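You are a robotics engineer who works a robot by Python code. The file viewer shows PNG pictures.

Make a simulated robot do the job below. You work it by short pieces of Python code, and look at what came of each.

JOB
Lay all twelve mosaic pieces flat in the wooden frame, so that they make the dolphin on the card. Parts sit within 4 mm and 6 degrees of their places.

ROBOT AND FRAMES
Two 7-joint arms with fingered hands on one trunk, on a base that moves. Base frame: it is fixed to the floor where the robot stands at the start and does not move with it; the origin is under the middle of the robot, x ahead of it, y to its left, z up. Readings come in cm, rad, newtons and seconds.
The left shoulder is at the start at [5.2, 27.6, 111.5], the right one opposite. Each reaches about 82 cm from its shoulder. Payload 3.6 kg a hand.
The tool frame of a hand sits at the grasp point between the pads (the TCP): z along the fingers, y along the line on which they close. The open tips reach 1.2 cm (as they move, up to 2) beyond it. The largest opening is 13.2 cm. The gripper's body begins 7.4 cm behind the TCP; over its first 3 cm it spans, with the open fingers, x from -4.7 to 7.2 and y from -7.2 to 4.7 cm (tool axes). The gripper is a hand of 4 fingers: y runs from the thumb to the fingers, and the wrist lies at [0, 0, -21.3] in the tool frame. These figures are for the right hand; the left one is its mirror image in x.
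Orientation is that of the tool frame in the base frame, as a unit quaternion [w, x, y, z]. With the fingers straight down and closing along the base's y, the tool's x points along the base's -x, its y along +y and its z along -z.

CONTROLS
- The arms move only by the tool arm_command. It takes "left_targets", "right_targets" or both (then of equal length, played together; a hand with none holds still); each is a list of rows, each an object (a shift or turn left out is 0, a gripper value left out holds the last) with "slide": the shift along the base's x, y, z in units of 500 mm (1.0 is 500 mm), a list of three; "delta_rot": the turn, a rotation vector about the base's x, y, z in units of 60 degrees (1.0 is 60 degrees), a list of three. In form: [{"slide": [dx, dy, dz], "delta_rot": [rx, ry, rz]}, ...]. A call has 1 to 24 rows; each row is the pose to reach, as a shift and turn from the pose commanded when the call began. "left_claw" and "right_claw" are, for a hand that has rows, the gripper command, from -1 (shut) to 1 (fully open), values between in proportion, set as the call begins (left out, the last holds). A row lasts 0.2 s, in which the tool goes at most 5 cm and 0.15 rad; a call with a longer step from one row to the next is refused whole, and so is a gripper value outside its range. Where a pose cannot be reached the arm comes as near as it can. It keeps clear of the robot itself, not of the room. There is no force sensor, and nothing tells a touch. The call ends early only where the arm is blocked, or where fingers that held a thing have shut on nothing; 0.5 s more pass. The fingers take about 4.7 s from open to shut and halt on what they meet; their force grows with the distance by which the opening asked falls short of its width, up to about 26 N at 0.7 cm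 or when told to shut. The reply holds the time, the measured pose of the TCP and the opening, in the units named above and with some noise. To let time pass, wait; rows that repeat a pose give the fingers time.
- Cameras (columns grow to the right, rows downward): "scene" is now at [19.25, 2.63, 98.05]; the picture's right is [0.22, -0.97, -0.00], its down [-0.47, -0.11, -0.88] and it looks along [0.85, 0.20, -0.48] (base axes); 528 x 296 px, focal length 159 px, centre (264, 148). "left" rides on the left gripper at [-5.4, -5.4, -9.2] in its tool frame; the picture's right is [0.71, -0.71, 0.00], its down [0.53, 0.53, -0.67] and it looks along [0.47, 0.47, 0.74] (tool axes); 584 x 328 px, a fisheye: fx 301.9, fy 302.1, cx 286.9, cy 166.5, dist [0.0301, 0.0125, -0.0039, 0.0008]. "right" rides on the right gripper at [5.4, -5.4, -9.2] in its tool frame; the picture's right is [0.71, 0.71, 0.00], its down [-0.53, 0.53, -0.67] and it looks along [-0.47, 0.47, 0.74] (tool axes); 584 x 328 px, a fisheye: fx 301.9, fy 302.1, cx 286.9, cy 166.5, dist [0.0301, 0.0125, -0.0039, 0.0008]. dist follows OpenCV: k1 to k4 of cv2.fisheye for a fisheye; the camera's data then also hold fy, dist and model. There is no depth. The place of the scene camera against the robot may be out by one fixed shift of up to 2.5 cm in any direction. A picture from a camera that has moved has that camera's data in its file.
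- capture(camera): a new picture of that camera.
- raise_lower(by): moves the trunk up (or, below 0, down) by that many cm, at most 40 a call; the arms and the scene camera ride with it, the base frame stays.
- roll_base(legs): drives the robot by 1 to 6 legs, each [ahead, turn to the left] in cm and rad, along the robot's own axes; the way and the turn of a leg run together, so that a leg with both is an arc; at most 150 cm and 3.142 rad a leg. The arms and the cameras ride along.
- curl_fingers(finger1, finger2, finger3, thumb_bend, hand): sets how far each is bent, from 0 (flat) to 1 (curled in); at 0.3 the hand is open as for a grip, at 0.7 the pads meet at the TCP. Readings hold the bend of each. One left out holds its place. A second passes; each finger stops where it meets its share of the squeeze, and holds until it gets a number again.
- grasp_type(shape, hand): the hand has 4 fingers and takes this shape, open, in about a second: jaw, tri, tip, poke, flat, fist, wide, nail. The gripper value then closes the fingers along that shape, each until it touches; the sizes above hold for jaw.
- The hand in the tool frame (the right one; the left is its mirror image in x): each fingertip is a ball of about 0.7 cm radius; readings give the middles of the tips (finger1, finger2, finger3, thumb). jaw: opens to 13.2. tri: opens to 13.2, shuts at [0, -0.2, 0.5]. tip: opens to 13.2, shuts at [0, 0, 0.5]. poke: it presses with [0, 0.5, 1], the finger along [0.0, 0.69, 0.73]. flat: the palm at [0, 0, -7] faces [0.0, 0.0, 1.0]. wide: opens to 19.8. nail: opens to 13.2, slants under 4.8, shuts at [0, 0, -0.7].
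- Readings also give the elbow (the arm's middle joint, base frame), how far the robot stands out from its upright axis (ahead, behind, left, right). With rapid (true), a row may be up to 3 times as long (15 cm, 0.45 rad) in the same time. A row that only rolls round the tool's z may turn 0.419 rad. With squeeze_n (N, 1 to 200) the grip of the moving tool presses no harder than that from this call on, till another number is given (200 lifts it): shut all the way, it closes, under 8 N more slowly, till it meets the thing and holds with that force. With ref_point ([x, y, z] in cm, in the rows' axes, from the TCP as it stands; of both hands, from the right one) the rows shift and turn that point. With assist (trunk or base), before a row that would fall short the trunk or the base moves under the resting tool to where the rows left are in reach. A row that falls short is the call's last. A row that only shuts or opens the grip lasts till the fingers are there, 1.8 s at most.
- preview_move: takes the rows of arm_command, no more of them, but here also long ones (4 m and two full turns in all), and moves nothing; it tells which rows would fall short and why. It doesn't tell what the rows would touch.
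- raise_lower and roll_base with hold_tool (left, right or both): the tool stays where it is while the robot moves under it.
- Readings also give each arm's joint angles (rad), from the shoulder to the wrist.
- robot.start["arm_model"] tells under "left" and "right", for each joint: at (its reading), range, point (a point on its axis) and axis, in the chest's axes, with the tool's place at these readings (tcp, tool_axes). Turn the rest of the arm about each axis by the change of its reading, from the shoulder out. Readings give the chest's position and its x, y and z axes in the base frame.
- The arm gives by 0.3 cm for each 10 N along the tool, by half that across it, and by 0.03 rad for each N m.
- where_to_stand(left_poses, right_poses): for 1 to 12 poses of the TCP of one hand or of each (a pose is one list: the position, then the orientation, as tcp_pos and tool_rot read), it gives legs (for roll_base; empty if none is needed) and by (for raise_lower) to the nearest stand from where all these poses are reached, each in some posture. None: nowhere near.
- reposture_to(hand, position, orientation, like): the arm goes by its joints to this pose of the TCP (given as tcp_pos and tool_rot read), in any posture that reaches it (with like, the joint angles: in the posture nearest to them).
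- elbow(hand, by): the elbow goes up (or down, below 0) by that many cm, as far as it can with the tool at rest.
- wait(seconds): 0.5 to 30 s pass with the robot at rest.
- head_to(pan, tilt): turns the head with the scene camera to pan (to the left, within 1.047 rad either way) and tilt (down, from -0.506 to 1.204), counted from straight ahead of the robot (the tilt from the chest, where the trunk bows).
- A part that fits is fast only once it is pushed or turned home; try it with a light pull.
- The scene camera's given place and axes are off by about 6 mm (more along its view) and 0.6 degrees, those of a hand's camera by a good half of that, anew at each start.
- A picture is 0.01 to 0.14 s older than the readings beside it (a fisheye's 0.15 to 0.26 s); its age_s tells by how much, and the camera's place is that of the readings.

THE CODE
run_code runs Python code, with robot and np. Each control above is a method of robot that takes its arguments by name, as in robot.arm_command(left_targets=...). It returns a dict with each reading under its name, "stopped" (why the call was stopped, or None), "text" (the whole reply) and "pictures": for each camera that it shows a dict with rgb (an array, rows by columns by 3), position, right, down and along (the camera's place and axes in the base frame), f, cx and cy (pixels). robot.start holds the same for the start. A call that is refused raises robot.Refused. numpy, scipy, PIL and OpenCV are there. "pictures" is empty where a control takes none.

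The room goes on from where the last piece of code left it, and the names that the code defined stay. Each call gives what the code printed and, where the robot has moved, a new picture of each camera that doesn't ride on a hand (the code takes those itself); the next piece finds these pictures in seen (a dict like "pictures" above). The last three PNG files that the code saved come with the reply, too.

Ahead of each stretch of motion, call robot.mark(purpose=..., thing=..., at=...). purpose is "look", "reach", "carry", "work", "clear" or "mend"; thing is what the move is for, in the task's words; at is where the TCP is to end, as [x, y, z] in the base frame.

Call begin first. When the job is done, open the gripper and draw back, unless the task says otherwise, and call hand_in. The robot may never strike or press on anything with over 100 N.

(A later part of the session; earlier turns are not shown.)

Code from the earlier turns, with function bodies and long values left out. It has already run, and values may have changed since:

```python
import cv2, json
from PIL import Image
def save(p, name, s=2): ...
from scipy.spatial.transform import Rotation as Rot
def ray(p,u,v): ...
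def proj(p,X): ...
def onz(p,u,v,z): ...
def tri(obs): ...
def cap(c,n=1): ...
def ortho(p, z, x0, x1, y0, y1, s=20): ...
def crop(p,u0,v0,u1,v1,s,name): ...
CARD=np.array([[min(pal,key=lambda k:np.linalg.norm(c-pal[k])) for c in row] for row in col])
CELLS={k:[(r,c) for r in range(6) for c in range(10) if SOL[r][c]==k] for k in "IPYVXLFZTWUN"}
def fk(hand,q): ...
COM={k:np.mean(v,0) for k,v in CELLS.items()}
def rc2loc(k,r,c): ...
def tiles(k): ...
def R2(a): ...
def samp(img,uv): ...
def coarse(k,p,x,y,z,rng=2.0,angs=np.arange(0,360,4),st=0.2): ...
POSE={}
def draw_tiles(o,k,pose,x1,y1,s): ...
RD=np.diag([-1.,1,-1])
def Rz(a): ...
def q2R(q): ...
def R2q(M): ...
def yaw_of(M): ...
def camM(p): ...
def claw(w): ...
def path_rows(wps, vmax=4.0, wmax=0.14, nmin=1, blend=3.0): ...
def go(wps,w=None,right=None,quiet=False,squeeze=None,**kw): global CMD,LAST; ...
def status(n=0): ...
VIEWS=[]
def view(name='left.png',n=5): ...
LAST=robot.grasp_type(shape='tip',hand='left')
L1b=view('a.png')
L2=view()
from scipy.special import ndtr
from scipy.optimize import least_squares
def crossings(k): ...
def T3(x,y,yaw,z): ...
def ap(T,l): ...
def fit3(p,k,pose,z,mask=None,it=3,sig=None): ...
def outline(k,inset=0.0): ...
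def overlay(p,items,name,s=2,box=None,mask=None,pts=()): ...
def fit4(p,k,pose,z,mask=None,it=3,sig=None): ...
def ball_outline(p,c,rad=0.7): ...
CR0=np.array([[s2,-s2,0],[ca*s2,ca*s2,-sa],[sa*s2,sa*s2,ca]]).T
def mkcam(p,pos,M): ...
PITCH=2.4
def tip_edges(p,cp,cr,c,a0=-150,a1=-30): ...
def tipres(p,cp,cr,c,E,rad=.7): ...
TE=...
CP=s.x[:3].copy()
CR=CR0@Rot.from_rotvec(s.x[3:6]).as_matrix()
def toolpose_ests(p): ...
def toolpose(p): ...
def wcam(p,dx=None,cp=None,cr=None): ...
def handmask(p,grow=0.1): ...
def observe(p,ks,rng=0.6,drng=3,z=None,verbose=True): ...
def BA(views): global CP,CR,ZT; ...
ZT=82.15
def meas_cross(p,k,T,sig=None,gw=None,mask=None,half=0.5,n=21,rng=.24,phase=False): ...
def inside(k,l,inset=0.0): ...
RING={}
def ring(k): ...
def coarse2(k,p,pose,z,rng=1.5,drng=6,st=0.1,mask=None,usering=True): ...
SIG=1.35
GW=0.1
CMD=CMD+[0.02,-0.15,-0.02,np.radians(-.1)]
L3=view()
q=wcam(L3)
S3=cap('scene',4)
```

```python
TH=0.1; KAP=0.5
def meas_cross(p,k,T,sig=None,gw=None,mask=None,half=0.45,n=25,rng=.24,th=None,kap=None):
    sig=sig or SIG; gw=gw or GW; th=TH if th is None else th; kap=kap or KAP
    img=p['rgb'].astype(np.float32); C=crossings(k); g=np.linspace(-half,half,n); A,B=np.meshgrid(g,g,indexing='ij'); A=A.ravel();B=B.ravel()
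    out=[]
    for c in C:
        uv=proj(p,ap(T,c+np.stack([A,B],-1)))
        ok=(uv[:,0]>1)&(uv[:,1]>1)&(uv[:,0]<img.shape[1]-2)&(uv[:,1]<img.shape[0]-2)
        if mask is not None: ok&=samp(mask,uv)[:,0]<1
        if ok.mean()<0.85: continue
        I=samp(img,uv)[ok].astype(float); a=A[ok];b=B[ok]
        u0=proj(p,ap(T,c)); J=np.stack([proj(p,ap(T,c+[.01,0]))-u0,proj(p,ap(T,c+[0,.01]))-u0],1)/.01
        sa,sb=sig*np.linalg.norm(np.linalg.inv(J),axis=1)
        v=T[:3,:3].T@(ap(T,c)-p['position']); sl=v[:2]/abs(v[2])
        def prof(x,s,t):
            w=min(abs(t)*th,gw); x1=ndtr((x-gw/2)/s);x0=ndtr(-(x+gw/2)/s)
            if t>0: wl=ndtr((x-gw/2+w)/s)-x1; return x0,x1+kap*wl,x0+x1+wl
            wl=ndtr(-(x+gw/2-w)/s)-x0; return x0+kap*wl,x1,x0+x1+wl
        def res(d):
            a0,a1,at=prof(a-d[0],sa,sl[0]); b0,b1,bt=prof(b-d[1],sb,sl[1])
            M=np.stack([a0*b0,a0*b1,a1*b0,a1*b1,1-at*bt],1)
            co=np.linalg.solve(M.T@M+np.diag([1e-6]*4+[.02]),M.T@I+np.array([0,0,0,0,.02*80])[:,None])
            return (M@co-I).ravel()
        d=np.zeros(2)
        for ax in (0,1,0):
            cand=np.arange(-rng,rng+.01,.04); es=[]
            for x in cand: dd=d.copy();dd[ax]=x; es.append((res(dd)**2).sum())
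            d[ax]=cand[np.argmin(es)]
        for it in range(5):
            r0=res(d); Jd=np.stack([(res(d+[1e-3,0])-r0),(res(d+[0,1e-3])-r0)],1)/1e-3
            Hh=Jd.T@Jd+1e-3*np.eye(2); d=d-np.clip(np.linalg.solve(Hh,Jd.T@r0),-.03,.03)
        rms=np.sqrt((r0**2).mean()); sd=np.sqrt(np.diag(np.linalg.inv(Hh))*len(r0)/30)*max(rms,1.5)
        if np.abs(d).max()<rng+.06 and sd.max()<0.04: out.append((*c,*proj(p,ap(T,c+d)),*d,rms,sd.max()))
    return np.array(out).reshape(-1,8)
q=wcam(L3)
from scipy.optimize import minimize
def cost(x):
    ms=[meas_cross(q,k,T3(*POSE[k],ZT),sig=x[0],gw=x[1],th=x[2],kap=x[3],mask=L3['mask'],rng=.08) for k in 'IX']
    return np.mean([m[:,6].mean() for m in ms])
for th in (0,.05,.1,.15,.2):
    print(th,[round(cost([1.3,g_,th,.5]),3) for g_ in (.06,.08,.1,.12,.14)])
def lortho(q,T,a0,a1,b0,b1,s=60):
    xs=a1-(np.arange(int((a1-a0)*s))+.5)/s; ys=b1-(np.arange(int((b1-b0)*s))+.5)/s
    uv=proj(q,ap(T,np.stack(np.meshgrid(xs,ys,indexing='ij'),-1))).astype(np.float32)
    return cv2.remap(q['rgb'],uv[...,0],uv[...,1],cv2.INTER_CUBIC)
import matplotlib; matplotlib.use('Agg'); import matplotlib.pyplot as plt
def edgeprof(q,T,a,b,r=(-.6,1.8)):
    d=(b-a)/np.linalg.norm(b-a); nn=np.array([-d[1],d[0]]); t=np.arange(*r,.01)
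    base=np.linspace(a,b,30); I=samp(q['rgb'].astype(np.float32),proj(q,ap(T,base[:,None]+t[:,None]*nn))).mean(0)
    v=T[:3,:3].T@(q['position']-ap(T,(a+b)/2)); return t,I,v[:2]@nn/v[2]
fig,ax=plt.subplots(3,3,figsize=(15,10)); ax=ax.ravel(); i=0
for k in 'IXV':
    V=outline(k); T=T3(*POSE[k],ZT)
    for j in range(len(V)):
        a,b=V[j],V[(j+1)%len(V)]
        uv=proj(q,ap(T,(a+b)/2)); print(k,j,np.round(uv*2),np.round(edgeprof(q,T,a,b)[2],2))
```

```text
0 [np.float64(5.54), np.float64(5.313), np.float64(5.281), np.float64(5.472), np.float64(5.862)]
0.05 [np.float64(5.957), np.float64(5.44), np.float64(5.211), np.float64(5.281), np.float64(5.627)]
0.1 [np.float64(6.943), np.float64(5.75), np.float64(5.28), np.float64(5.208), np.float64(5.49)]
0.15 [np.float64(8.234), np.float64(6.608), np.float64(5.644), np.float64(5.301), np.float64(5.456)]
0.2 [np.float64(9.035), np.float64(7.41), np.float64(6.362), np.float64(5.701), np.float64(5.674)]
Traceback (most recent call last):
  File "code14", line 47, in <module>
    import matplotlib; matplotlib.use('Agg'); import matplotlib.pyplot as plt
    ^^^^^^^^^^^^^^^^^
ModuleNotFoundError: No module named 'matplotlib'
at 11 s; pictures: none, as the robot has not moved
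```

```python
TH=0.08;GW=0.11;SIG=1.3
for p,ks in ((L1b,'ILVT'),(L2,'ILVX'),(L3,'IVX')): observe(p,ks,0)
BA([L1b,L2,L3]); q=wcam(L3)
print(np.round(L3['obs']['I'][:,[0,1,4,5]],3)); print(np.round(L3['obs']['X'][:,[0,1,4,5]],3))
def edgeprof(q,T,a,b,r=(-.6,1.8)):
    d=(b-a)/np.linalg.norm(b-a); nn=np.array([-d[1],d[0]]); t=np.arange(*r,.01)
    base=np.linspace(a,b,30); I=samp(q['rgb'].astype(np.float32),proj(q,ap(T,base[:,None]+t[:,None]*nn))).mean(0)
    v=T[:3,:3].T@(q['position']-ap(T,(a+b)/2)); return t,I,v[:2]@nn/v[2]
def show_local(q,k,T,s=70,ext=(-7,7,-4,4),gain=1.5):
    o=np.clip(lortho(q,T,*ext,s)*gain,0,255).astype(np.uint8); V=outline(k)
    cv2.polylines(o,[np.int32((np.stack([ext[3]-V[:,1],ext[1]-V[:,0]],1)*s-.5)*16)],True,(0,255,0),1,cv2.LINE_AA,4); return o
Image.fromarray(np.concatenate([show_local(q,'I',T3(*POSE['I'],ZT),ext=(-7,7,-2.5,2)),show_local(q,'X',T3(*POSE['X'],ZT),ext=(-7,7,-4.5,4.5)),show_local(q,'I',T3(*POSE['I'],ZT-1.2),ext=(-7,7,-2,2.5))],1)).save('a.png')
Image.fromarray(np.concatenate([show_local(q,'V',T3(*POSE['V'],ZT-d),ext=(-5.5,4,-4,5.5),gain=2.) for d in (1.2,1.4)],1)).save('b.png')
```

```text
I coarse [39.7   8.01  0.1 ] 0 fine [39.692  8.02   0.1  ] 28 0.16
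L coarse [49.02 13.23  3.4 ] 0 fine [49.021 13.227  3.4  ] 28 0.23
V coarse [38.64 16.18  4.22] 0 fine [38.648 16.194  4.229] 28 0.18
T coarse [58.16 12.3   1.6 ] 0 fine [58.177 12.311  1.608] 21 0.3
I coarse [39.7   8.01  0.1 ] 0 fine [39.687  8.023  0.101] 27 0.1
L coarse [49.02 13.23  3.4 ] 0 fine [49.025 13.234  3.402] 19 0.21
V coarse [38.64 16.18  4.22] 0 fine [38.631 16.194  4.221] 27 0.27
X coarse [39.66  0.73  2.44] 0 fine [39.659  0.746  2.454] 6 0.09
I coarse [39.7   8.01  0.1 ] 0 fine [39.643  8.029  0.099] 24 1.02
V coarse [38.64 16.18  4.22] 0 fine [38.653 16.153  4.224] 13 0.43
X coarse [39.66  0.73  2.44] 0 fine [39.61   0.76   2.463] 21 0.21
BA [-5.64640e+00 -5.75670e+00 -8.96230e+00  9.20000e-03 -7.10000e-03
  2.60000e-03  8.21522e+01  7.47400e-01] rms 0.6996447091918433 dx [array([0.01, 0.01, 0.01]), array([-0.02,  0.  ,  0.06]), array([ 0.01, -0.01, -0.11])]
Traceback (most recent call last):
  File "code15", line 5, in <module>
    print(np.round(L3['obs']['I'][:,[0,1,4,5]],3)); print(np.round(L3['obs']['X'][:,[0,1,4,5]],3))
                   ~~~~~~~~~^^^^^
KeyError: 'I'
at 11 s; pictures: none, as the robot has not moved
```

```python
print(np.round(meas_cross(q,'I',T3(*POSE['I'],ZT),mask=L3['mask'])[:,[0,1,4,5,6,7]],3))
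def lortho(q,T,a0,a1,b0,b1,s=60):
    xs=a1-(np.arange(int((a1-a0)*s))+.5)/s; ys=b1-(np.arange(int((b1-b0)*s))+.5)/s
    uv=proj(q,ap(T,np.stack(np.meshgrid(xs,ys,indexing='ij'),-1))).astype(np.float32)
    return cv2.remap(q['rgb'],uv[...,0],uv[...,1],cv2.INTER_CUBIC)
def edgeprof(q,T,a,b,r=(-.6,1.8)):
    d=(b-a)/np.linalg.norm(b-a); nn=np.array([-d[1],d[0]]); t=np.arange(*r,.01)
    base=np.linspace(a,b,30); I=samp(q['rgb'].astype(np.float32),proj(q,ap(T,base[:,None]+t[:,None]*nn))).mean(0)
    v=T[:3,:3].T@(q['position']-ap(T,(a+b)/2)); return t,I,v[:2]@nn/v[2]
def show_local(q,k,T,s=70,ext=(-7,7,-4,4),gain=1.5):
    o=np.clip(lortho(q,T,*ext,s)*gain,0,255).astype(np.uint8); V=outline(k)
    cv2.polylines(o,[np.int32((np.stack([ext[3]-V[:,1],ext[1]-V[:,0]],1)*s-.5)*16)],True,(0,255,0),1,cv2.LINE_AA,4)
    for c in crossings(k): cv2.circle(o,(int((ext[3]-c[1])*s),int((ext[1]-c[0])*s)),2,(255,0,0),-1)
    return o
Image.fromarray(np.concatenate([show_local(q,'I',T3(*POSE['I'],ZT),ext=(-7,7,-2.5,2)),show_local(q,'X',T3(*POSE['X'],ZT),ext=(-7,7,-4.5,4.5),gain=1.2),show_local(q,'I',T3(*POSE['I'],ZT-1.2),ext=(-7,7,-2,2.5))],1)).save('a.png')
Image.fromarray(np.concatenate([show_local(q,'V',T3(*POSE['V'],ZT-d),ext=(-5.5,4,-4,5.5),gain=2.) for d in (1.2,1.4)],1)).save('b.png')
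```

```text
[[ 5.200e+00  4.000e-01 -1.600e-02  3.700e-02  3.719e+00  6.000e-03]
 [ 5.200e+00 -4.000e-01 -1.700e-02  3.200e-02  4.315e+00  6.000e-03]
 [ 4.400e+00  4.000e-01 -1.500e-02  3.300e-02  4.456e+00  7.000e-03]
 [ 4.400e+00 -4.000e-01 -4.000e-03  3.000e-02  4.122e+00  6.000e-03]
 [ 3.600e+00  4.000e-01 -9.000e-03  2.500e-02  3.968e+00  8.000e-03]
 [ 3.600e+00 -4.000e-01 -2.500e-02  1.900e-02  3.599e+00  6.000e-03]
 [ 2.800e+00  4.000e-01 -2.800e-02  3.800e-02  3.311e+00  1.400e-02]
 [ 2.800e+00 -4.000e-01 -2.100e-02  4.000e-02  3.440e+00  1.200e-02]
 [ 2.000e+00  4.000e-01 -3.000e-02  4.200e-02  3.414e+00  1.400e-02]
 [ 2.000e+00 -4.000e-01 -2.700e-02  4.600e-02  4.112e+00  1.500e-02]
 [ 1.200e+00  4.000e-01 -3.800e-02  4.800e-02  3.855e+00  1.900e-02]
 [ 1.200e+00 -4.000e-01 -3.800e-02  7.000e-03  4.049e+00  1.900e-02]
 [ 4.000e-01  4.000e-01 -4.700e-02  6.900e-02  3.595e+00  1.600e-02]
 [ 4.000e-01 -4.000e-01 -3.800e-02  4.000e-03  4.716e+00  2.500e-02]
 [-4.000e-01  4.000e-01 -7.600e-02  6.000e-03  5.283e+00  2.100e-02]
 [-4.000e-01 -4.000e-01  1.450e-01  3.500e-02  6.954e+00  3.300e-02]
 [-1.200e+00  4.000e-01 -1.260e-01 -2.650e-01  6.354e+00  2.800e-02]
 [-2.800e+00  4.000e-01  3.900e-02  2.500e-02  5.789e+00  3.300e-02]
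 [-3.600e+00  4.000e-01  6.500e-02  1.700e-02  5.409e+00  2.800e-02]
 [-3.600e+00 -4.000e-01  1.900e-02  2.800e-02  5.752e+00  1.000e-02]
 [-4.400e+00  4.000e-01 -3.000e-03  2.000e-02  4.862e+00  9.000e-03]
 [-4.400e+00 -4.000e-01  5.000e-03  1.400e-02  4.153e+00  6.000e-03]
 [-5.200e+00  4.000e-01 -2.100e-02  2.500e-02  4.131e+00  8.000e-03]
 [-5.200e+00 -4.000e-01 -1.400e-02 -1.000e-02  2.996e+00  7.000e-03]]
at 11 s; pictures: a.png, b.png
```

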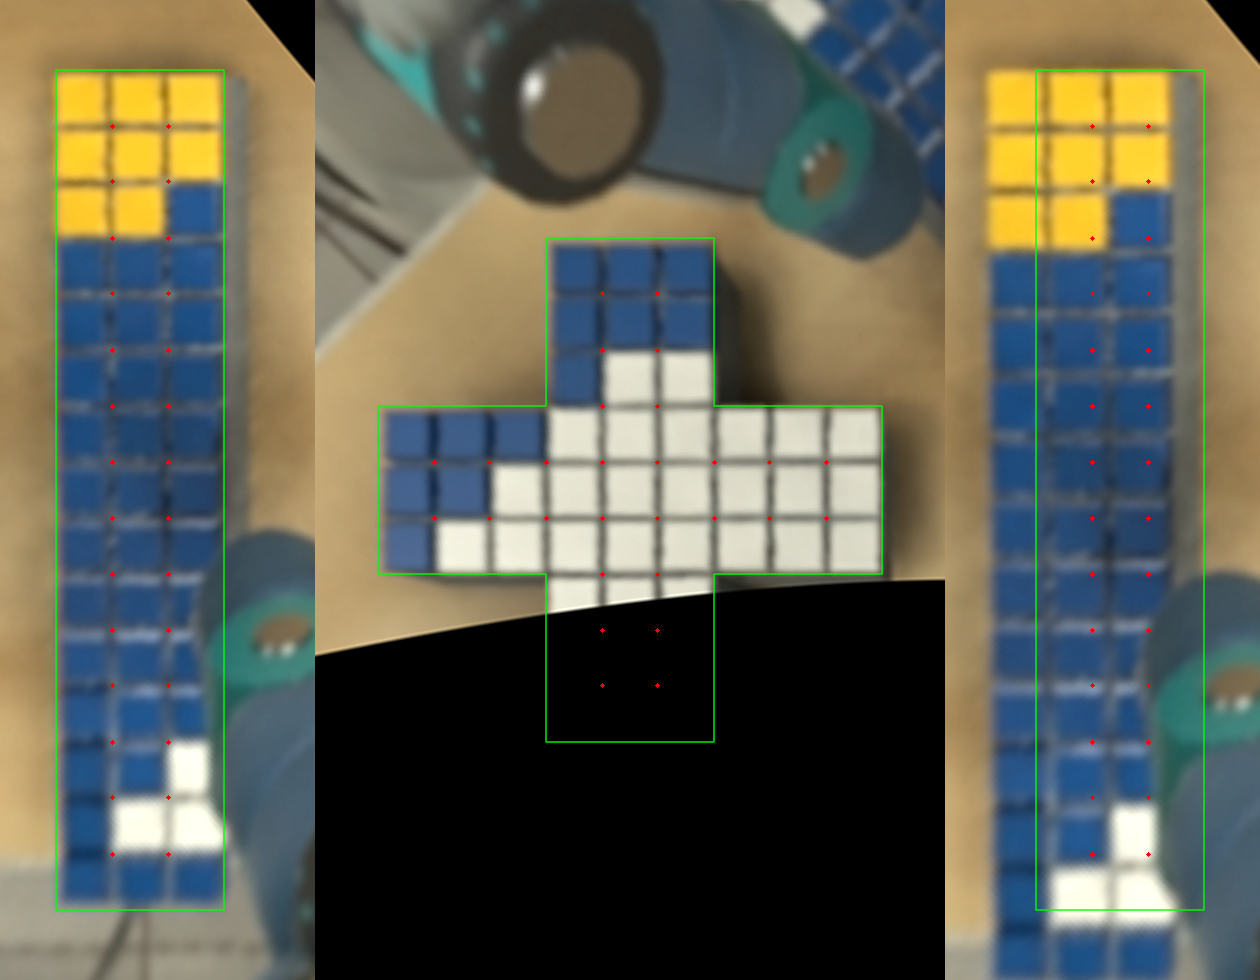

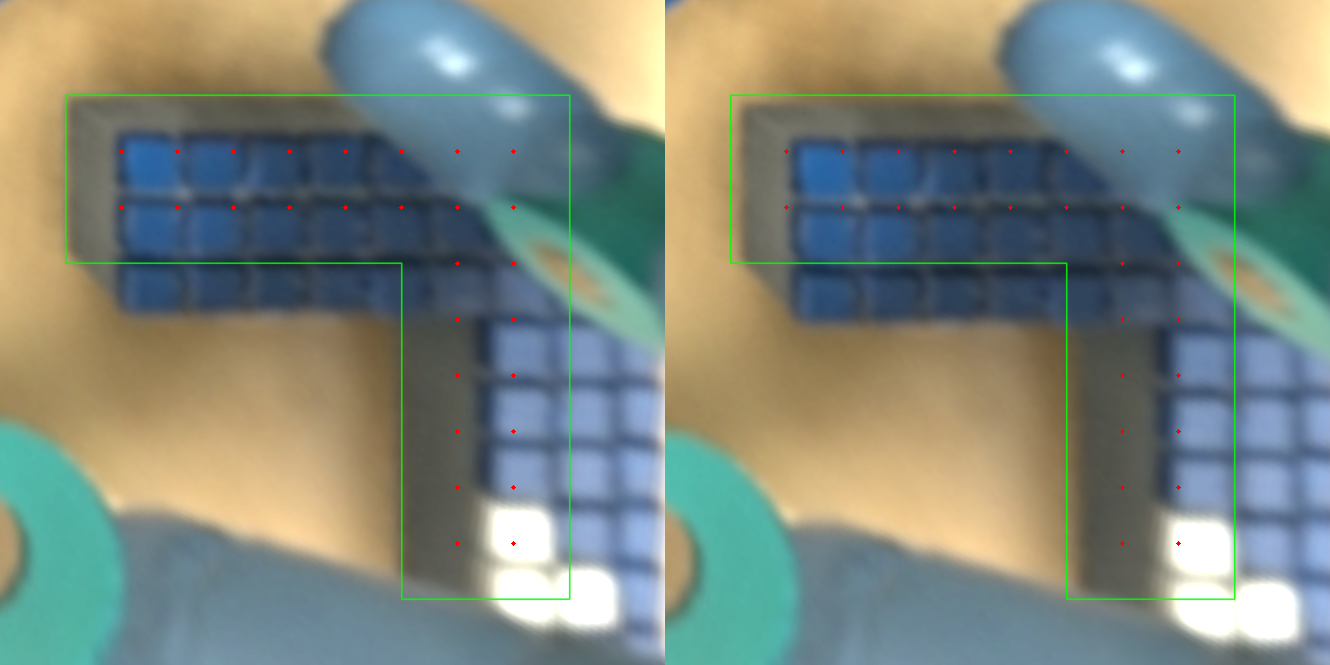

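```python
CM=np.array([[1,1,1]/np.sqrt(3),[1,0,-1]/np.sqrt(2),[1,-2,1]/np.sqrt(6)])
def prof(x,s,t,gw,th,kap):
    w=min(abs(t)*th,gw); x1=ndtr((x-gw/2)/s);x0=ndtr(-(x+gw/2)/s)
    if t>0: wl=ndtr((x-gw/2+w)/s)-x1; return x0,x1+kap*wl,x0+x1+wl
    wl=ndtr(-(x+gw/2-w)/s)-x0; return x0+kap*wl,x1,x0+x1+wl
def meas_cross(p,k,T,sig=None,gw=None,mask=None,half=0.42,n=23,rng=.2,th=None,kap=None):
    sig=sig or SIG; gw=gw or GW; th=TH if th is None else th; kap=kap or KAP
    img=p['rgb'].astype(np.float32); C=crossings(k); g=np.linspace(-half,half,n); A,B=np.meshgrid(g,g,indexing='ij'); A=A.ravel();B=B.ravel()
    out=[]; tp,tc=tiles(k); tc=np.array(tc)
    for c in C:
        uv=proj(p,ap(T,c+np.stack([A,B],-1)))
        ok=(uv[:,0]>1)&(uv[:,1]>1)&(uv[:,0]<img.shape[1]-2)&(uv[:,1]<img.shape[0]-2)
        if mask is not None: ok&=samp(mask,uv)[:,0]<1
        if ok.mean()<0.85: continue
        wy=1. if 'W' in tc[np.linalg.norm(tp-c,axis=1)<.7] else .12
        I=samp(img,uv)[ok].astype(float)@CM.T*[wy,1,1]; a=A[ok];b=B[ok]
        u0=proj(p,ap(T,c)); J=np.stack([proj(p,ap(T,c+[.01,0]))-u0,proj(p,ap(T,c+[0,.01]))-u0],1)/.01
        sa,sb=sig*np.linalg.norm(np.linalg.inv(J),axis=1)
        v=T[:3,:3].T@(ap(T,c)-p['position']); sl=v[:2]/abs(v[2]); pr=np.zeros((5,3)); pr[4,0]=.05*140*wy
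        def res(d):
            a0,a1,at=prof(a-d[0],sa,sl[0],gw,th,kap); b0,b1,bt=prof(b-d[1],sb,sl[1],gw,th,kap)
            M=np.stack([a0*b0,a0*b1,a1*b0,a1*b1,1-at*bt],1)
            co=np.linalg.solve(M.T@M+np.diag([1e-6]*4+[.05]),M.T@I+pr)
            return (M@co-I).ravel()
        d=np.zeros(2)
        for ax in (0,1,0):
            cand=np.arange(-rng,rng+.01,.04); es=[]
            for x in cand: dd=d.copy();dd[ax]=x; es.append((res(dd)**2).sum())
            d[ax]=cand[np.argmin(es)]
        for it in range(5):
            r0=res(d); Jd=np.stack([(res(d+[1e-3,0])-r0),(res(d+[0,1e-3])-r0)],1)/1e-3
            Hh=Jd.T@Jd+1e-3*np.eye(2); d=d-np.clip(np.linalg.solve(Hh,Jd.T@r0),-.03,.03)
        rms=np.sqrt((r0**2).mean()); sd=np.sqrt(np.diag(np.linalg.inv(Hh))*len(r0)/30)*max(rms,.8)
        if np.abs(d).max()<rng+.06 and sd.max()<0.045: out.append((*c,*proj(p,ap(T,c+d)),*d,rms,sd.max()))
    return np.array(out).reshape(-1,8)
def bedges(k):
    ts={(3*r+i,3*c+j) for r,c in CELLS[k] for i in range(3) for j in range(3)}; out=[]
    for i,j in sorted(ts):
        for di,dj in ((1,0),(-1,0),(0,1),(0,-1)):
            if (i+di,j+dj) not in ts: out.append((rc2loc(k,(i+.5+di/2)/3-.5,(j+.5+dj/2)/3-.5),np.array([-di,-dj],float),CARD[i,j]))
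    return out
def meas_edges(p,k,T,mask=None):
    # silhouette (far side) edges of the tile tops: offset of the edge along its outward normal
    img=p['rgb'].astype(np.float32); out=[]; t=np.arange(-.36,.27,.015)
    for c,nn,col in bedges(k):
        v=T[:3,:3].T@(ap(T,c)-p['position']); sl=v[:2]@nn/abs(v[2])
        if sl<0.08: continue
        uv=proj(p,ap(T,c+t[:,None,None]*nn+np.linspace(-.22,.22,7)[:,None]*np.array([-nn[1],nn[0]])))
        if uv.min()<2 or uv[...,0].max()>img.shape[1]-3 or uv[...,1].max()>img.shape[0]-3: continue
        if mask is not None and samp(mask,uv).max()>0: continue
        I=samp(img,uv).mean(1).astype(float)
        u0=proj(p,ap(T,c)); J=np.stack([proj(p,ap(T,c+[.01,0]))-u0,proj(p,ap(T,c+[0,.01]))-u0],1)/.01; s=SIG*np.linalg.norm(nn@np.linalg.inv(J))
        ds=np.arange(-.25,.15,.004); es=[];ct=[]
        for d in ds:
            x=ndtr((t-d)/s); M=np.stack([x,1-x],1); co=np.linalg.lstsq(M,I,rcond=None)[0]; es.append(np.sqrt(np.mean((M@co-I)**2))); ct.append(np.linalg.norm(co[0]-co[1]))
        i=np.argmin(es)
        if 0<i<len(ds)-1 and es[i]/ct[i]<.035 and ct[i]>30: out.append((*c,*nn,*proj(p,ap(T,c+nn*ds[i])),ds[i],sl,es[i]/ct[i]))
    return np.array(out).reshape(-1,9)
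q=wcam(L3)
print(np.round(meas_cross(q,'I',T3(*POSE['I'],ZT),mask=L3['mask'])[:,[0,1,4,5,6,7]],3).tolist())
np.set_printoptions(suppress=True,linewidth=160)
for k in 'IX': print(np.round(meas_edges(q,k,T3(*POSE[k],ZT),L3['mask'])[:,[0,1,2,3,6,7,8]],3))
print(np.round(meas_cross(q,'X',T3(*POSE['X'],ZT),mask=L3['mask'])[:,[0,1,4,5,6,7]],3).tolist())
```

```text
[[5.2, 0.4, -0.015, 0.048, 2.225, 0.005], [5.2, -0.4, -0.016, 0.044, 3.057, 0.006], [4.4, 0.4, -0.017, 0.041, 2.328, 0.005], [4.4, -0.4, -0.004, 0.036, 2.179, 0.004], [3.6, 0.4, -0.004, 0.044, 2.497, 0.007], [3.6, -0.4, -0.016, 0.024, 2.034, 0.004], [2.8, 0.4, -0.014, 0.047, 1.437, 0.007], [2.8, -0.4, -0.016, 0.038, 1.719, 0.007], [2.0, 0.4, -0.017, 0.042, 1.453, 0.007], [2.0, -0.4, -0.009, 0.034, 1.491, 0.007], [1.2, 0.4, -0.013, 0.044, 1.335, 0.008], [1.2, -0.4, -0.004, 0.028, 1.352, 0.007], [0.4, 0.4, -0.02, 0.046, 1.582, 0.009], [0.4, -0.4, -0.014, 0.03, 1.492, 0.009], [-0.4, 0.4, -0.019, 0.043, 1.481, 0.009], [-0.4, -0.4, -0.037, 0.046, 1.767, 0.011], [-1.2, 0.4, -0.031, 0.027, 1.841, 0.012], [-2.0, 0.4, -0.042, 0.015, 2.171, 0.014], [-2.8, 0.4, -0.027, 0.016, 1.665, 0.012], [-3.6, 0.4, -0.015, 0.004, 1.872, 0.013], [-3.6, -0.4, 0.019, 0.027, 5.74, 0.01], [-4.4, 0.4, -0.005, 0.02, 4.969, 0.009], [-4.4, -0.4, 0.005, 0.013, 4.189, 0.006], [-5.2, 0.4, -0.021, 0.026, 4.132, 0.008], [-5.2, -0.4, -0.013, -0.011, 3.03, 0.007]]
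[[ 5.6    1.2    0.     1.    -0.018  0.572  0.026]
 [ 4.8    1.2    0.     1.    -0.022  0.572  0.021]
 [ 4.     1.2    0.     1.    -0.022  0.572  0.019]
 [ 3.2    1.2    0.     1.    -0.038  0.572  0.017]
 [ 2.4    1.2    0.     1.    -0.042  0.572  0.018]
 [ 1.6    1.2    0.     1.    -0.042  0.572  0.018]
 [ 0.8    1.2    0.     1.    -0.05   0.572  0.017]
 [-0.     1.2    0.     1.    -0.054  0.572  0.014]
 [-0.8    1.2    0.     1.    -0.054  0.572  0.015]
 [-1.6    1.2    0.     1.    -0.054  0.572  0.014]
 [-2.4    1.2    0.     1.    -0.062  0.572  0.018]
 [-3.2    1.2    0.     1.    -0.066  0.572  0.015]
 [-4.     1.2    0.     1.    -0.07   0.572  0.014]
 [-4.8    1.2    0.     1.    -0.086  0.572  0.014]
 [-6.     0.8   -1.     0.    -0.102  0.954  0.01 ]
 [-5.6    1.2    0.     1.    -0.074  0.572  0.011]
 [-6.    -0.    -1.     0.    -0.094  0.954  0.013]
 [-6.    -0.8   -1.     0.    -0.102  0.954  0.012]]
[[ 1.6    1.2    0.     1.    -0.086  0.551  0.022]
 [ 1.2    3.2    1.     0.    -0.074  0.381  0.017]
 [ 0.8    3.6    0.     1.    -0.094  0.75   0.015]
 [ 1.2    2.4    1.     0.    -0.066  0.381  0.019]
 [ 1.2    1.6    1.     0.    -0.062  0.381  0.021]
 [ 1.2   -1.6    1.     0.    -0.03   0.381  0.006]
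 [ 1.2   -2.4    1.     0.    -0.05   0.381  0.016]
 [ 1.2   -3.2    1.     0.    -0.058  0.381  0.019]
 [-0.     3.6    0.     1.    -0.082  0.75   0.014]
 [-0.8    3.6    0.     1.    -0.078  0.75   0.015]]
[[2.0, 0.4, 0.021, 0.008, 4.128, 0.005], [2.0, -0.4, 0.026, 0.006, 3.598, 0.004], [1.2, 0.4, -0.006, -0.002, 4.873, 0.005], [1.2, -0.4, -0.001, -0.0, 4.727, 0.004], [0.4, 2.8, -0.005, 0.003, 1.248, 0.008], [0.4, 2.0, 0.016, 0.003, 5.884, 0.007], [0.4, 1.2, -0.0, 0.004, 5.946, 0.005], [0.4, 0.4, -0.007, 0.003, 6.346, 0.006], [0.4, -0.4, -0.001, -0.004, 6.614, 0.006], [0.4, -1.2, 0.002, -0.002, 6.466, 0.006], [0.4, -2.0, 0.009, 0.001, 5.036, 0.004], [0.4, -2.8, 0.012, 0.003, 4.28, 0.003], [-0.4, 2.8, 0.009, 0.002, 5.762, 0.007], [-0.4, 2.0, -0.005, -0.005, 6.378, 0.006], [-0.4, 1.2, -0.008, 0.0, 7.49, 0.007], [-0.4, 0.4, -0.006, -0.001, 7.116, 0.006], [-0.4, -0.4, -0.007, -0.002, 7.381, 0.006], [-0.4, -1.2, -0.003, -0.002, 6.273, 0.005], [-0.4, -2.0, 0.003, -0.002, 5.294, 0.004], [-0.4, -2.8, -0.001, -0.004, 4.989, 0.004], [-1.2, 0.4, -0.013, 0.004, 5.804, 0.004]]
at 11 s; pictures: none, as the robot has not moved
```

```python
for p,ks in ((L1b,'ILVT'),(L2,'ILVX'),(L3,'IVX')): observe(p,ks,0)
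BA([L1b,L2,L3])
def tool_of(p):
    t,M=p['tp']; dx=p.get('dx',np.zeros(6)); T=np.eye(4); T[:3,:3]=Rot.from_rotvec(dx[3:]).as_matrix()@M; T[:3,3]=t+dx[:3]; return T
def cmd_err(p):
    T=tool_of(p); return np.concatenate([T[:3,3]-p['cmd'][:3],Rot.from_matrix(T[:3,:3]@(Rz(p['cmd'][3])@RD).T).as_rotvec()])
def pe(e): return str(np.round(e[:3],3))+str(np.round(np.degrees(e[3:]),2))
for p in (L1b,L2,L3):
    o=toolpose_ests(p); print('true-cmd',pe(cmd_err(p)),{k:np.round(o[k][0]-tool_of(p)[:3,3],2) for k in o})
e=cmd_err(L3); print(POSE['I'],ZT)
go([[POSE['I'][0]-e[0],POSE['I'][1]-e[1],ZT+0.5-0.15-e[2],POSE['I'][2]-e[5]]],nmin=4)
L4=view(); observe(L4,'IX',0); BA([L1b,L2,L3,L4]); print(pe(cmd_err(L4)),tool_of(L4)[:3,3],POSE['I'],ZT)
S3=cap('scene',4); crop(S3,240,140,380,230,9,'b.png')
```

```text
I coarse [39.71  8.01  0.1 ] 0 fine [39.713  7.994  0.099] 28 0.16
L coarse [49.03 13.21  3.4 ] 0 fine [49.03  13.208  3.401] 25 0.19
V coarse [38.66 16.18  4.22] 0 fine [38.653 16.167  4.224] 20 0.15
T coarse [58.19 12.29  1.61] 0 fine [58.196 12.286  1.61 ] 25 0.26
I coarse [39.71  8.01  0.1 ] 0 fine [39.71  8.01  0.1 ] 27 0.08
L coarse [49.03 13.21  3.4 ] 0 fine [49.035 13.212  3.4  ] 19 0.15
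V coarse [38.66 16.18  4.22] 0 fine [38.669 16.162  4.221] 28 0.25
X coarse [39.69  0.78  2.47] 0 fine [39.687  0.759  2.46 ] 6 0.09
I coarse [39.71  8.01  0.1 ] 0 fine [39.69   8.041  0.103] 25 0.2
V coarse [38.66 16.18  4.22] 0 fine [38.651 16.183  4.224] 14 0.25
X coarse [39.69  0.78  2.47] 0 fine [39.69   0.778  2.467] 21 0.15
BA [-5.6464 -5.7602 -8.9617  0.0089 -0.007   0.0028 82.1769  0.7464] rms 0.5911278150352692 dx [array([-0.01,  0.03,  0.  ]), array([-0.02,  0.01,  0.08]), array([ 0.02, -0.04, -0.1 ])]
true-cmd [-0.073  0.077  0.044][ 0.01  0.04 -0.07] {'cmd': array([ 0.07, -0.08, -0.04]), 'tcp': array([ 0.05,  0.03, -0.02]), 'cam': array([-0.01, -0.11, -0.  ]), 'fk': array([-0.03, -0.  ,  0.02])}
true-cmd [-0.001 -0.032  0.06 ][-0.16  0.17 -0.01] {'cmd': array([ 0.  ,  0.03, -0.06]), 'tcp': array([ 0.14,  0.  , -0.11]), 'cam': array([ 0.01, -0.05, -0.13]), 'fk': array([-0.09,  0.03, -0.01])}
true-cmd [-0.139  0.027  0.234][ 0.   -0.03 -0.13] {'cmd': array([ 0.14, -0.03, -0.23]), 'tcp': array([-0.01,  0.02,  0.06]), 'cam': array([ 0.01, -0.03,  0.05]), 'fk': array([-0.07,  0.13,  0.2 ])}
[39.70176529  8.00402312  0.10096431] 82.1768501821423
t 11.7 rows 4 cmd [39.84  7.98 82.29] 5.9 err [-0.07  0.13  0.13] -0.18 tilt [ 0.12 -0.11] w 3.67 tips [0.0, 2.56, 0.51] [0.02, -2.62, 0.52] q [1.108, 1.232, -1.25, 2.438, -1.805, 1.433, 0.515] elb [48.54, 35.34, 108.57]
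I coarse [39.7  8.   0.1] 0 fine [39.779  8.009  0.1  ] 27 0.5
X coarse [39.69  0.75  2.47] 0 fine [39.783  0.818  2.462] 18 0.32
BA [-5.6375 -5.7526 -8.9637  0.0089 -0.007   0.003  82.1435  0.7397] rms 0.617039631270229 dx [array([-0.01,  0.02,  0.05]), array([ 0.04, -0.02, -0.14]), array([-0.03, -0.03,  0.05])]
[-0.108  0.157  0.305][-0.06 -0.04 -0.2 ] [39.73298134  8.1335325  82.59762156] [39.70305396  8.02587304  0.10051321] 82.14354366874915
at 12 s; pictures: scene, left.png, b.png
```

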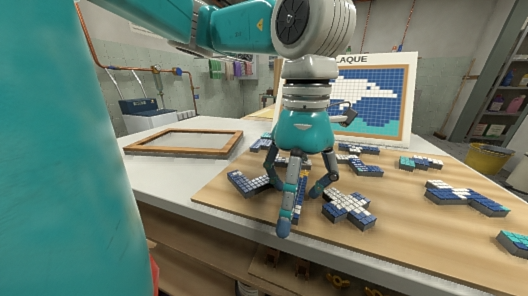

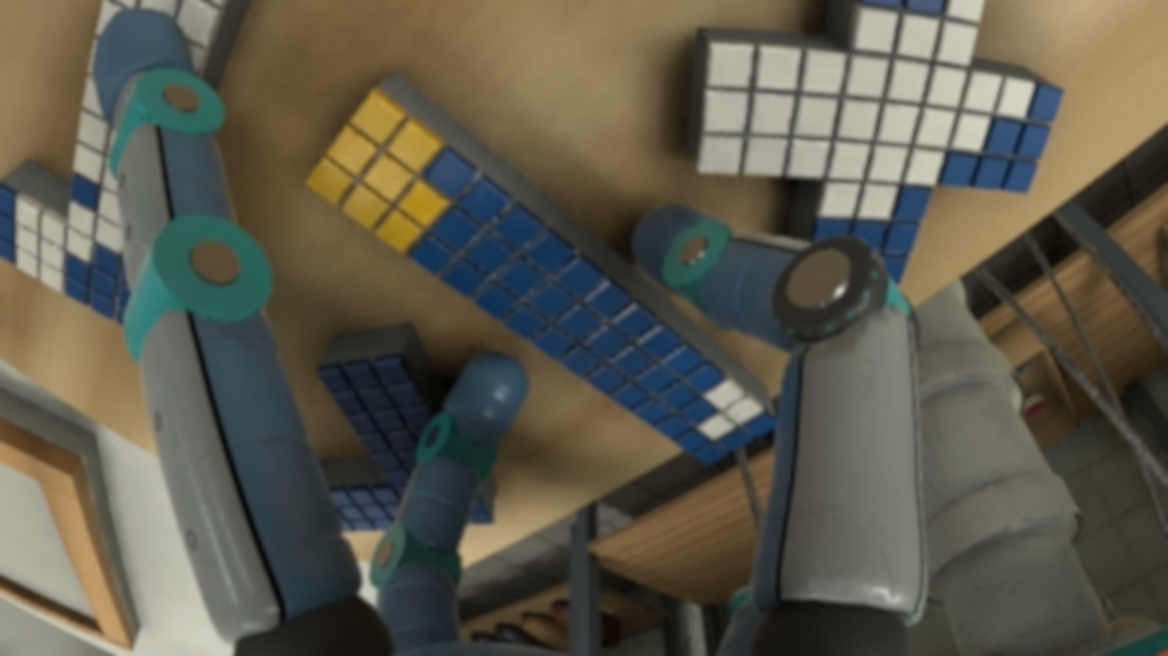

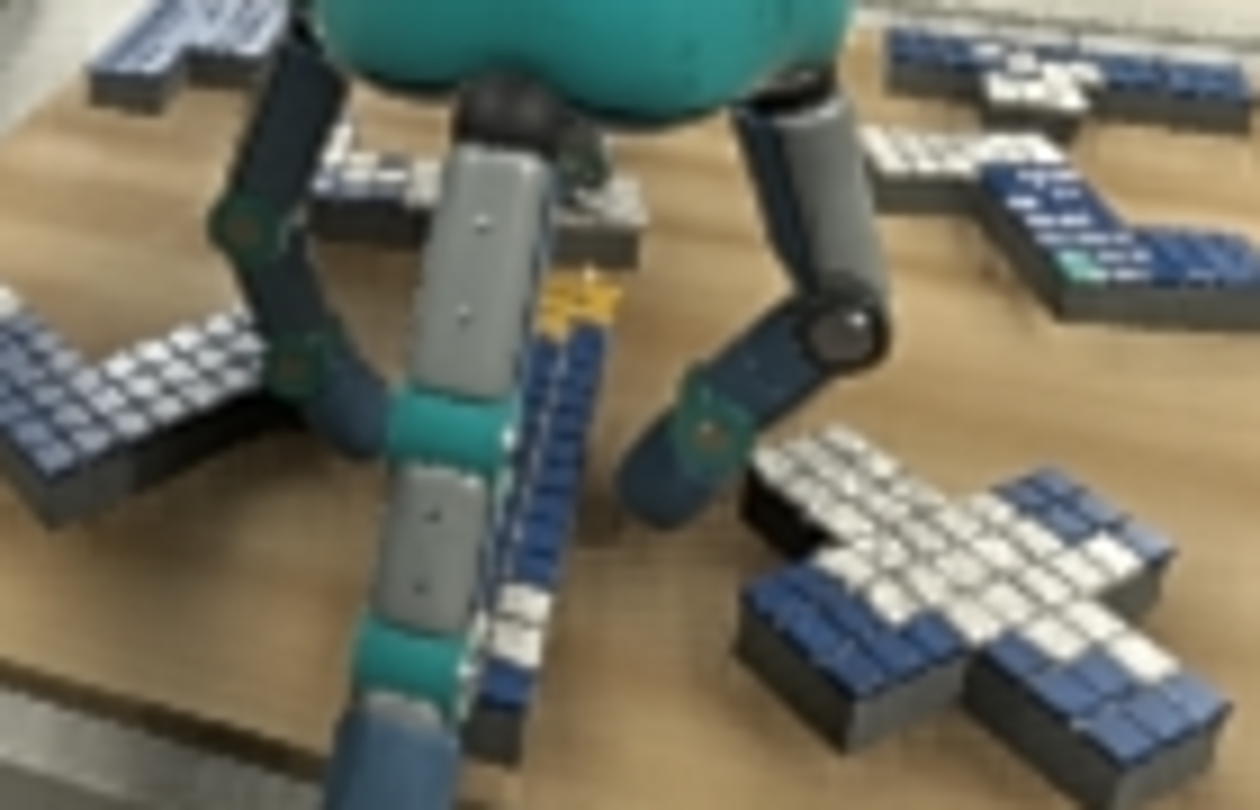

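```python
def T6(x):
    T=np.eye(4); T[:3,:3]=Rot.from_rotvec(x[3:6]).as_matrix(); T[:3,3]=x[:3]; return T
EIN=-0.07
def fit6(q,k,T,mask=None,it=2,tilt_sd=.05,rng=.2):
    for _ in range(it):
        m=meas_cross(q,k,T,mask=mask,rng=rng); E=meas_edges(q,k,T,mask)
        if len(m)<5: return T,m,9
        def f(x):
            Tx=T@T6(x); res=[((proj(q,ap(Tx,m[:,:2]))-m[:,2:4])/np.maximum(.2,m[:,7:8]*20)).ravel(),x[3:5]/tilt_sd]
            if len(E):
                Ti=np.linalg.inv(Tx); o=ap(Ti,q['position']); d=ray(q,E[:,4],E[:,5])@Ti[:3,:3].T; X=o+d*(-o[2]/d[:,2:3])
                res.append((((X[:,:2]-E[:,:2])*E[:,2:4]).sum(1)-EIN)/.025)
            return np.concatenate(res)
        s=least_squares(f,np.zeros(6),loss='cauchy',f_scale=2); T=T@T6(s.x)
    e=np.median(np.linalg.norm(proj(q,ap(T,m[:,:2]))-m[:,2:4],axis=1))
    return T,m,e
TD=np.eye(4); TD[:3,:3]=RD
def inhand(p,k,Tg,search=0.0):
    # pose of the piece's top in the upright hand frame (tool frame turned so that z is up)
    q=mkcam(p,RD@CP,RD@CR); mk=handmask(p); p['mask']=mk
    if search:
        c,sc=coarse2(k,q,np.array([Tg[0,3],Tg[1,3],np.arctan2(Tg[1,0],Tg[0,0])]),Tg[2,3],search,3,st=.05,mask=mk); Tg=T3(*c,Tg[2,3])
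    T,m,e=fit6(q,k,Tg,mk,3)
    print('in hand',k,np.round(T[:3,3],3),'yaw',round(np.degrees(np.arctan2(T[1,0],T[0,0])),2),'tilt',np.round(np.degrees(T[:2,2]),2),len(m),round(e,2))
    return T
def hand_of(p): return tool_of(p)@TD
Tg=inhand(L4,'I',np.linalg.inv(hand_of(L4))@T3(*POSE['I'],ZT))
go([CMD+[0,-0.08,-0.12,0]],w=0,squeeze=10,nmin=1)
L5=view(); TH_=inhand(L5,'I',Tg,0.3); observe(L5,'X',0)
```

```text
in hand I [-0.041 -0.104 -0.456] yaw 0.02 tilt [-0.03  0.01] 27 0.3
t 12.4 rows 1 cmd [39.84  7.9  82.17] 5.9 err [-0.11  0.12  0.06] -0.18 tilt [ 0.12 -0.11] w 2.37 tips [-0.04, 1.95, 0.62] [-0.04, -1.91, 0.56] q [1.105, 1.227, -1.251, 2.435, -1.81, 1.433, 0.515] elb [48.58, 35.35, 108.53]
in hand I [-0.093 -0.023 -0.214] yaw -0.03 tilt [-0.13  0.2 ] 26 0.31
X coarse [39.69  0.77  2.46] 0 fine [39.631  0.786  2.463] 19 0.17
at 12 s; pictures: scene, left.png
```

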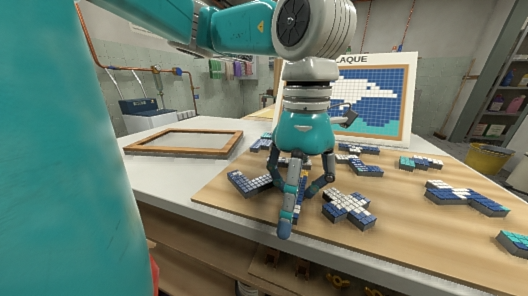

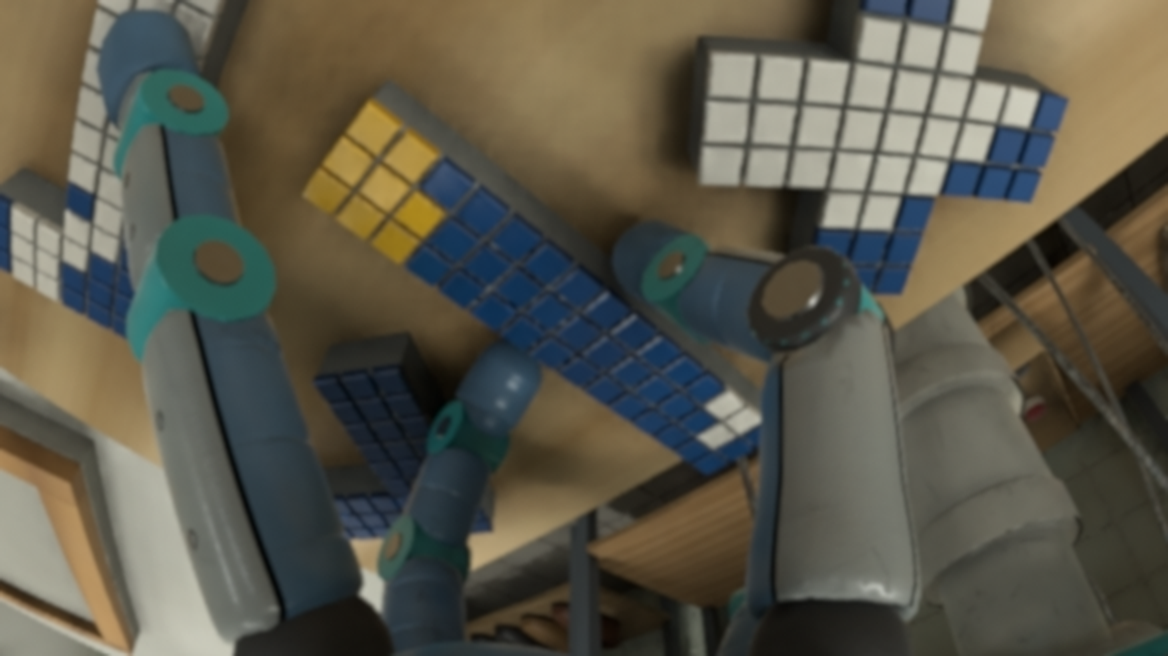

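```python
q=wcam(L1b); cs=onz(q,np.array([263,467,525])/2-.25,np.array([325,303,507])/2-.25,82.3); print(cs,np.linalg.norm(np.diff(cs,axis=0),axis=1))
ctr=(cs[0]+cs[2])/2; d=cs[2]-cs[1]
FR=np.array([ctr[0],ctr[1],np.arctan2(d[1],d[0])-np.pi/2,82.3,0.7,7.35,12.15,1.8]) # x,y,yaw,ztop,rim h,half a,half b,rim width
def frame_pts(F,spec):
    # spec rows: axis, sign, outer, bottom, s
    ax,sg,ou,bo,s=spec.T; off=(np.where(ax==0,F[5],F[6])+ou*F[7])*sg
    return ap(T3(*F[:4]),np.stack([np.where(ax==0,off,s),np.where(ax==0,s,off),-bo*F[4]],1))
def meas_frame(q,F,mask=None,rng=4.):
    img=q['rgb'].astype(np.float32); ch=np.ascontiguousarray((img[...,0]-img[...,2])[...,None]); cl=ap(np.linalg.inv(T3(*F[:4])),q['position']); out=[]
    for ax in (0,1):
      for sg in (-1,1):
        for ou in (0,1):
            off=(F[5+ax]+ou*F[7]); facing=(cl[ax]*sg>off) if ou else (cl[ax]*sg<off)
            if abs(cl[ax]*sg-off)/cl[2]<.05: continue
            Lh=F[6-ax]+ou*F[7]-.9
            for s in np.arange(-Lh,Lh,.6):
                sp=np.array([[ax,sg,ou,facing,s+ds] for ds in (-.2,-.1,0,.1,.2)],float); X=frame_pts(F,sp); u=proj(q,X); d=u[-1]-u[0]; d/=np.linalg.norm(d); nn=np.array([-d[1],d[0]])
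                w=np.zeros(3); w[ax]=sg*(1 if ou else -1)*.1
                if (proj(q,X[2]+Rz(F[2])@w)-u[2])@nn<0: nn=-nn
                t=np.arange(-rng-3.5,rng+3.6,.25); uv=u[:,None]+t[:,None]*nn
                if uv.min()<1 or uv[...,0].max()>img.shape[1]-2 or uv[...,1].max()>img.shape[0]-2: continue
                if mask is not None and samp(mask,uv).max()>0: continue
                I=samp(ch,uv)[...,0].mean(0); g=I[:-8]-I[8:]; tg=t[4:-4]; ok=np.abs(tg)<=rng; i=np.argmax(np.where(ok,g,-99)); t0=tg[i]
                sel=np.abs(t-t0)<=3.3; best=(1e9,)
                for dd in t0+np.arange(-1,1.01,.05):
                    x=ndtr((t[sel]-dd)/SIG); M=np.stack([1-x,x],1); co=np.linalg.solve(M.T@M,M.T@I[sel]); e=np.sqrt(np.mean((M@co-I[sel])**2))
                    if e<best[0]: best=(e,dd,co)
                if best[2][0]-best[2][1]>12 and best[0]<.08*(best[2][0]-best[2][1]): out.append((*sp[2],*(u[2]+nn*best[1]),*nn))
    return np.array(out).reshape(-1,9)
def frame_res(q,F,m): return ((proj(q,frame_pts(F,m[:,:5]))-m[:,5:7])*m[:,7:9]).sum(1)
def frame_items(F):
    T=T3(*F[:4]); sq=np.array([[1,1],[1,-1],[-1,-1],[-1,1.]]); it=[]
    for ou in (0,1):
        for bo,c in ((0,(0,255,0)),(1,(255,0,255))): it.append((ap(T,np.c_[sq*(F[5:7]+ou*F[7]),np.full(4,-bo*F[4])]),c))
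    return it
FV=[L1b,L2,L3,L4]
for vs,rng in (([L1b],4),([L1b,L2],5),(FV,6),(FV,2)):
    for p in vs: p['fm']=meas_frame(wcam(p),FR,handmask(p,-.05),rng)
    F0=FR.copy(); s=least_squares(lambda F:np.concatenate([frame_res(wcam(p),F,p['fm'])/.4 for p in vs]+[(F-F0)/np.array([1,1,.1,.3,.2,.2,.2,.2])]),FR,loss='soft_l1'); FR=s.x
    print(np.round(FR,3),[len(p['fm']) for p in vs],np.sqrt(np.mean(s.fun**2))*.4)
overlay(wcam(L1b),frame_items(FR),'a.png',6,(110,130,290,280),pts=L1b['fm'][:,5:7])
overlay(wcam(L2),frame_items(FR),'b.png',5,(0,80,150,280),pts=L2['fm'][:,5:7])
```

```text
[[62.32794955 33.21558452 82.3       ]
 [45.78443819 26.939075   82.3       ]
 [36.57263815 52.90588416 82.3       ]] [17.69413292 27.55235812]
[49.853 43.425  0.356 82.236  0.382  7.292 11.981  1.976] [194] 0.2942818662054582
[49.832 43.527  0.357 82.126  0.288  7.253 11.997  2.038] [189, 40] 0.4214049401393263
[49.843 43.717  0.355 82.053  0.398  7.335 12.132  1.95 ] [184, 38, 99, 105] 1.0883823903736085
[49.809 43.572  0.361 82.091  0.297  7.294 12.11   1.918] [194, 52, 109, 106] 0.7170302487416005
at 12 s; pictures: a.png, b.png
```

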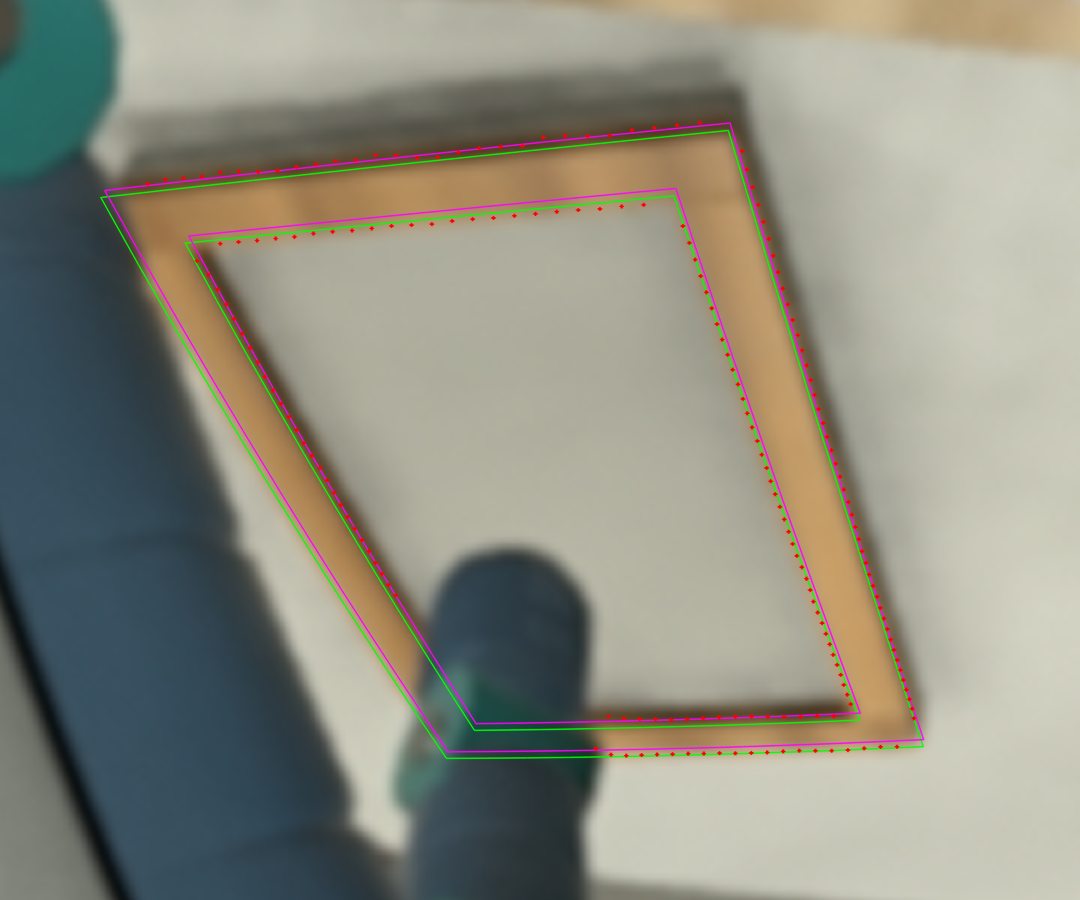

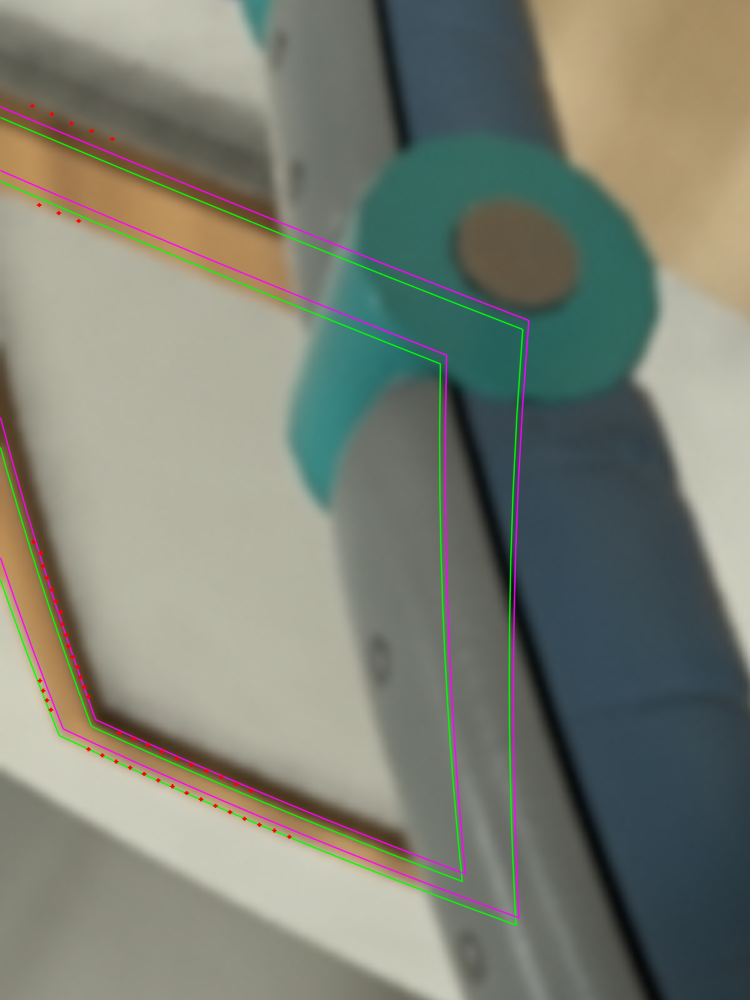

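```python
def slot(k): return np.array([(2.5-COM[k][0])*PITCH,(4.5-COM[k][1])*PITCH])
def f2w(ab): return FR[:2]+R2(FR[2])@np.array(ab)
robot.mark(purpose='carry',thing='straight mosaic piece with the sun',at=[*map(float,f2w(slot('I'))),83.4])
go([CMD+[0,0,5,0],[*f2w([-1,-7]),90,FR[2]-.05]])
L6=view('a.png'); TH_=inhand(L6,'I',TH_)
assert LAST['left_width']>2
go([[*f2w(slot('I')+[-.3,-.4]),85.0,FR[2]]])
L7=view(); TH_=inhand(L7,'I',TH_)
```

```text
t 15.1 rows 11 cmd [51.34 36.67 90.  ] 17.8 err [-0.13  0.03  0.05] -0.18 tilt [ 0.26 -0.19] w 1.93 tips [-0.05, 1.62, 0.43] [0.0, -1.54, 0.53] q [0.981, 2.217, -1.347, 2.136, -1.274, 1.075, -0.609] elb [29.17, 50.21, 124.52]
in hand I [-0.11   0.115 -0.16 ] yaw -0.06 tilt [-0.06  1.26] 24 0.25
Traceback (most recent call last):
  File "code21", line 7, in <module>
    assert LAST['left_width']>2
           ^^^^^^^^^^^^^^^^^^^^
AssertionError
at 15 s; pictures: scene, a.png
```

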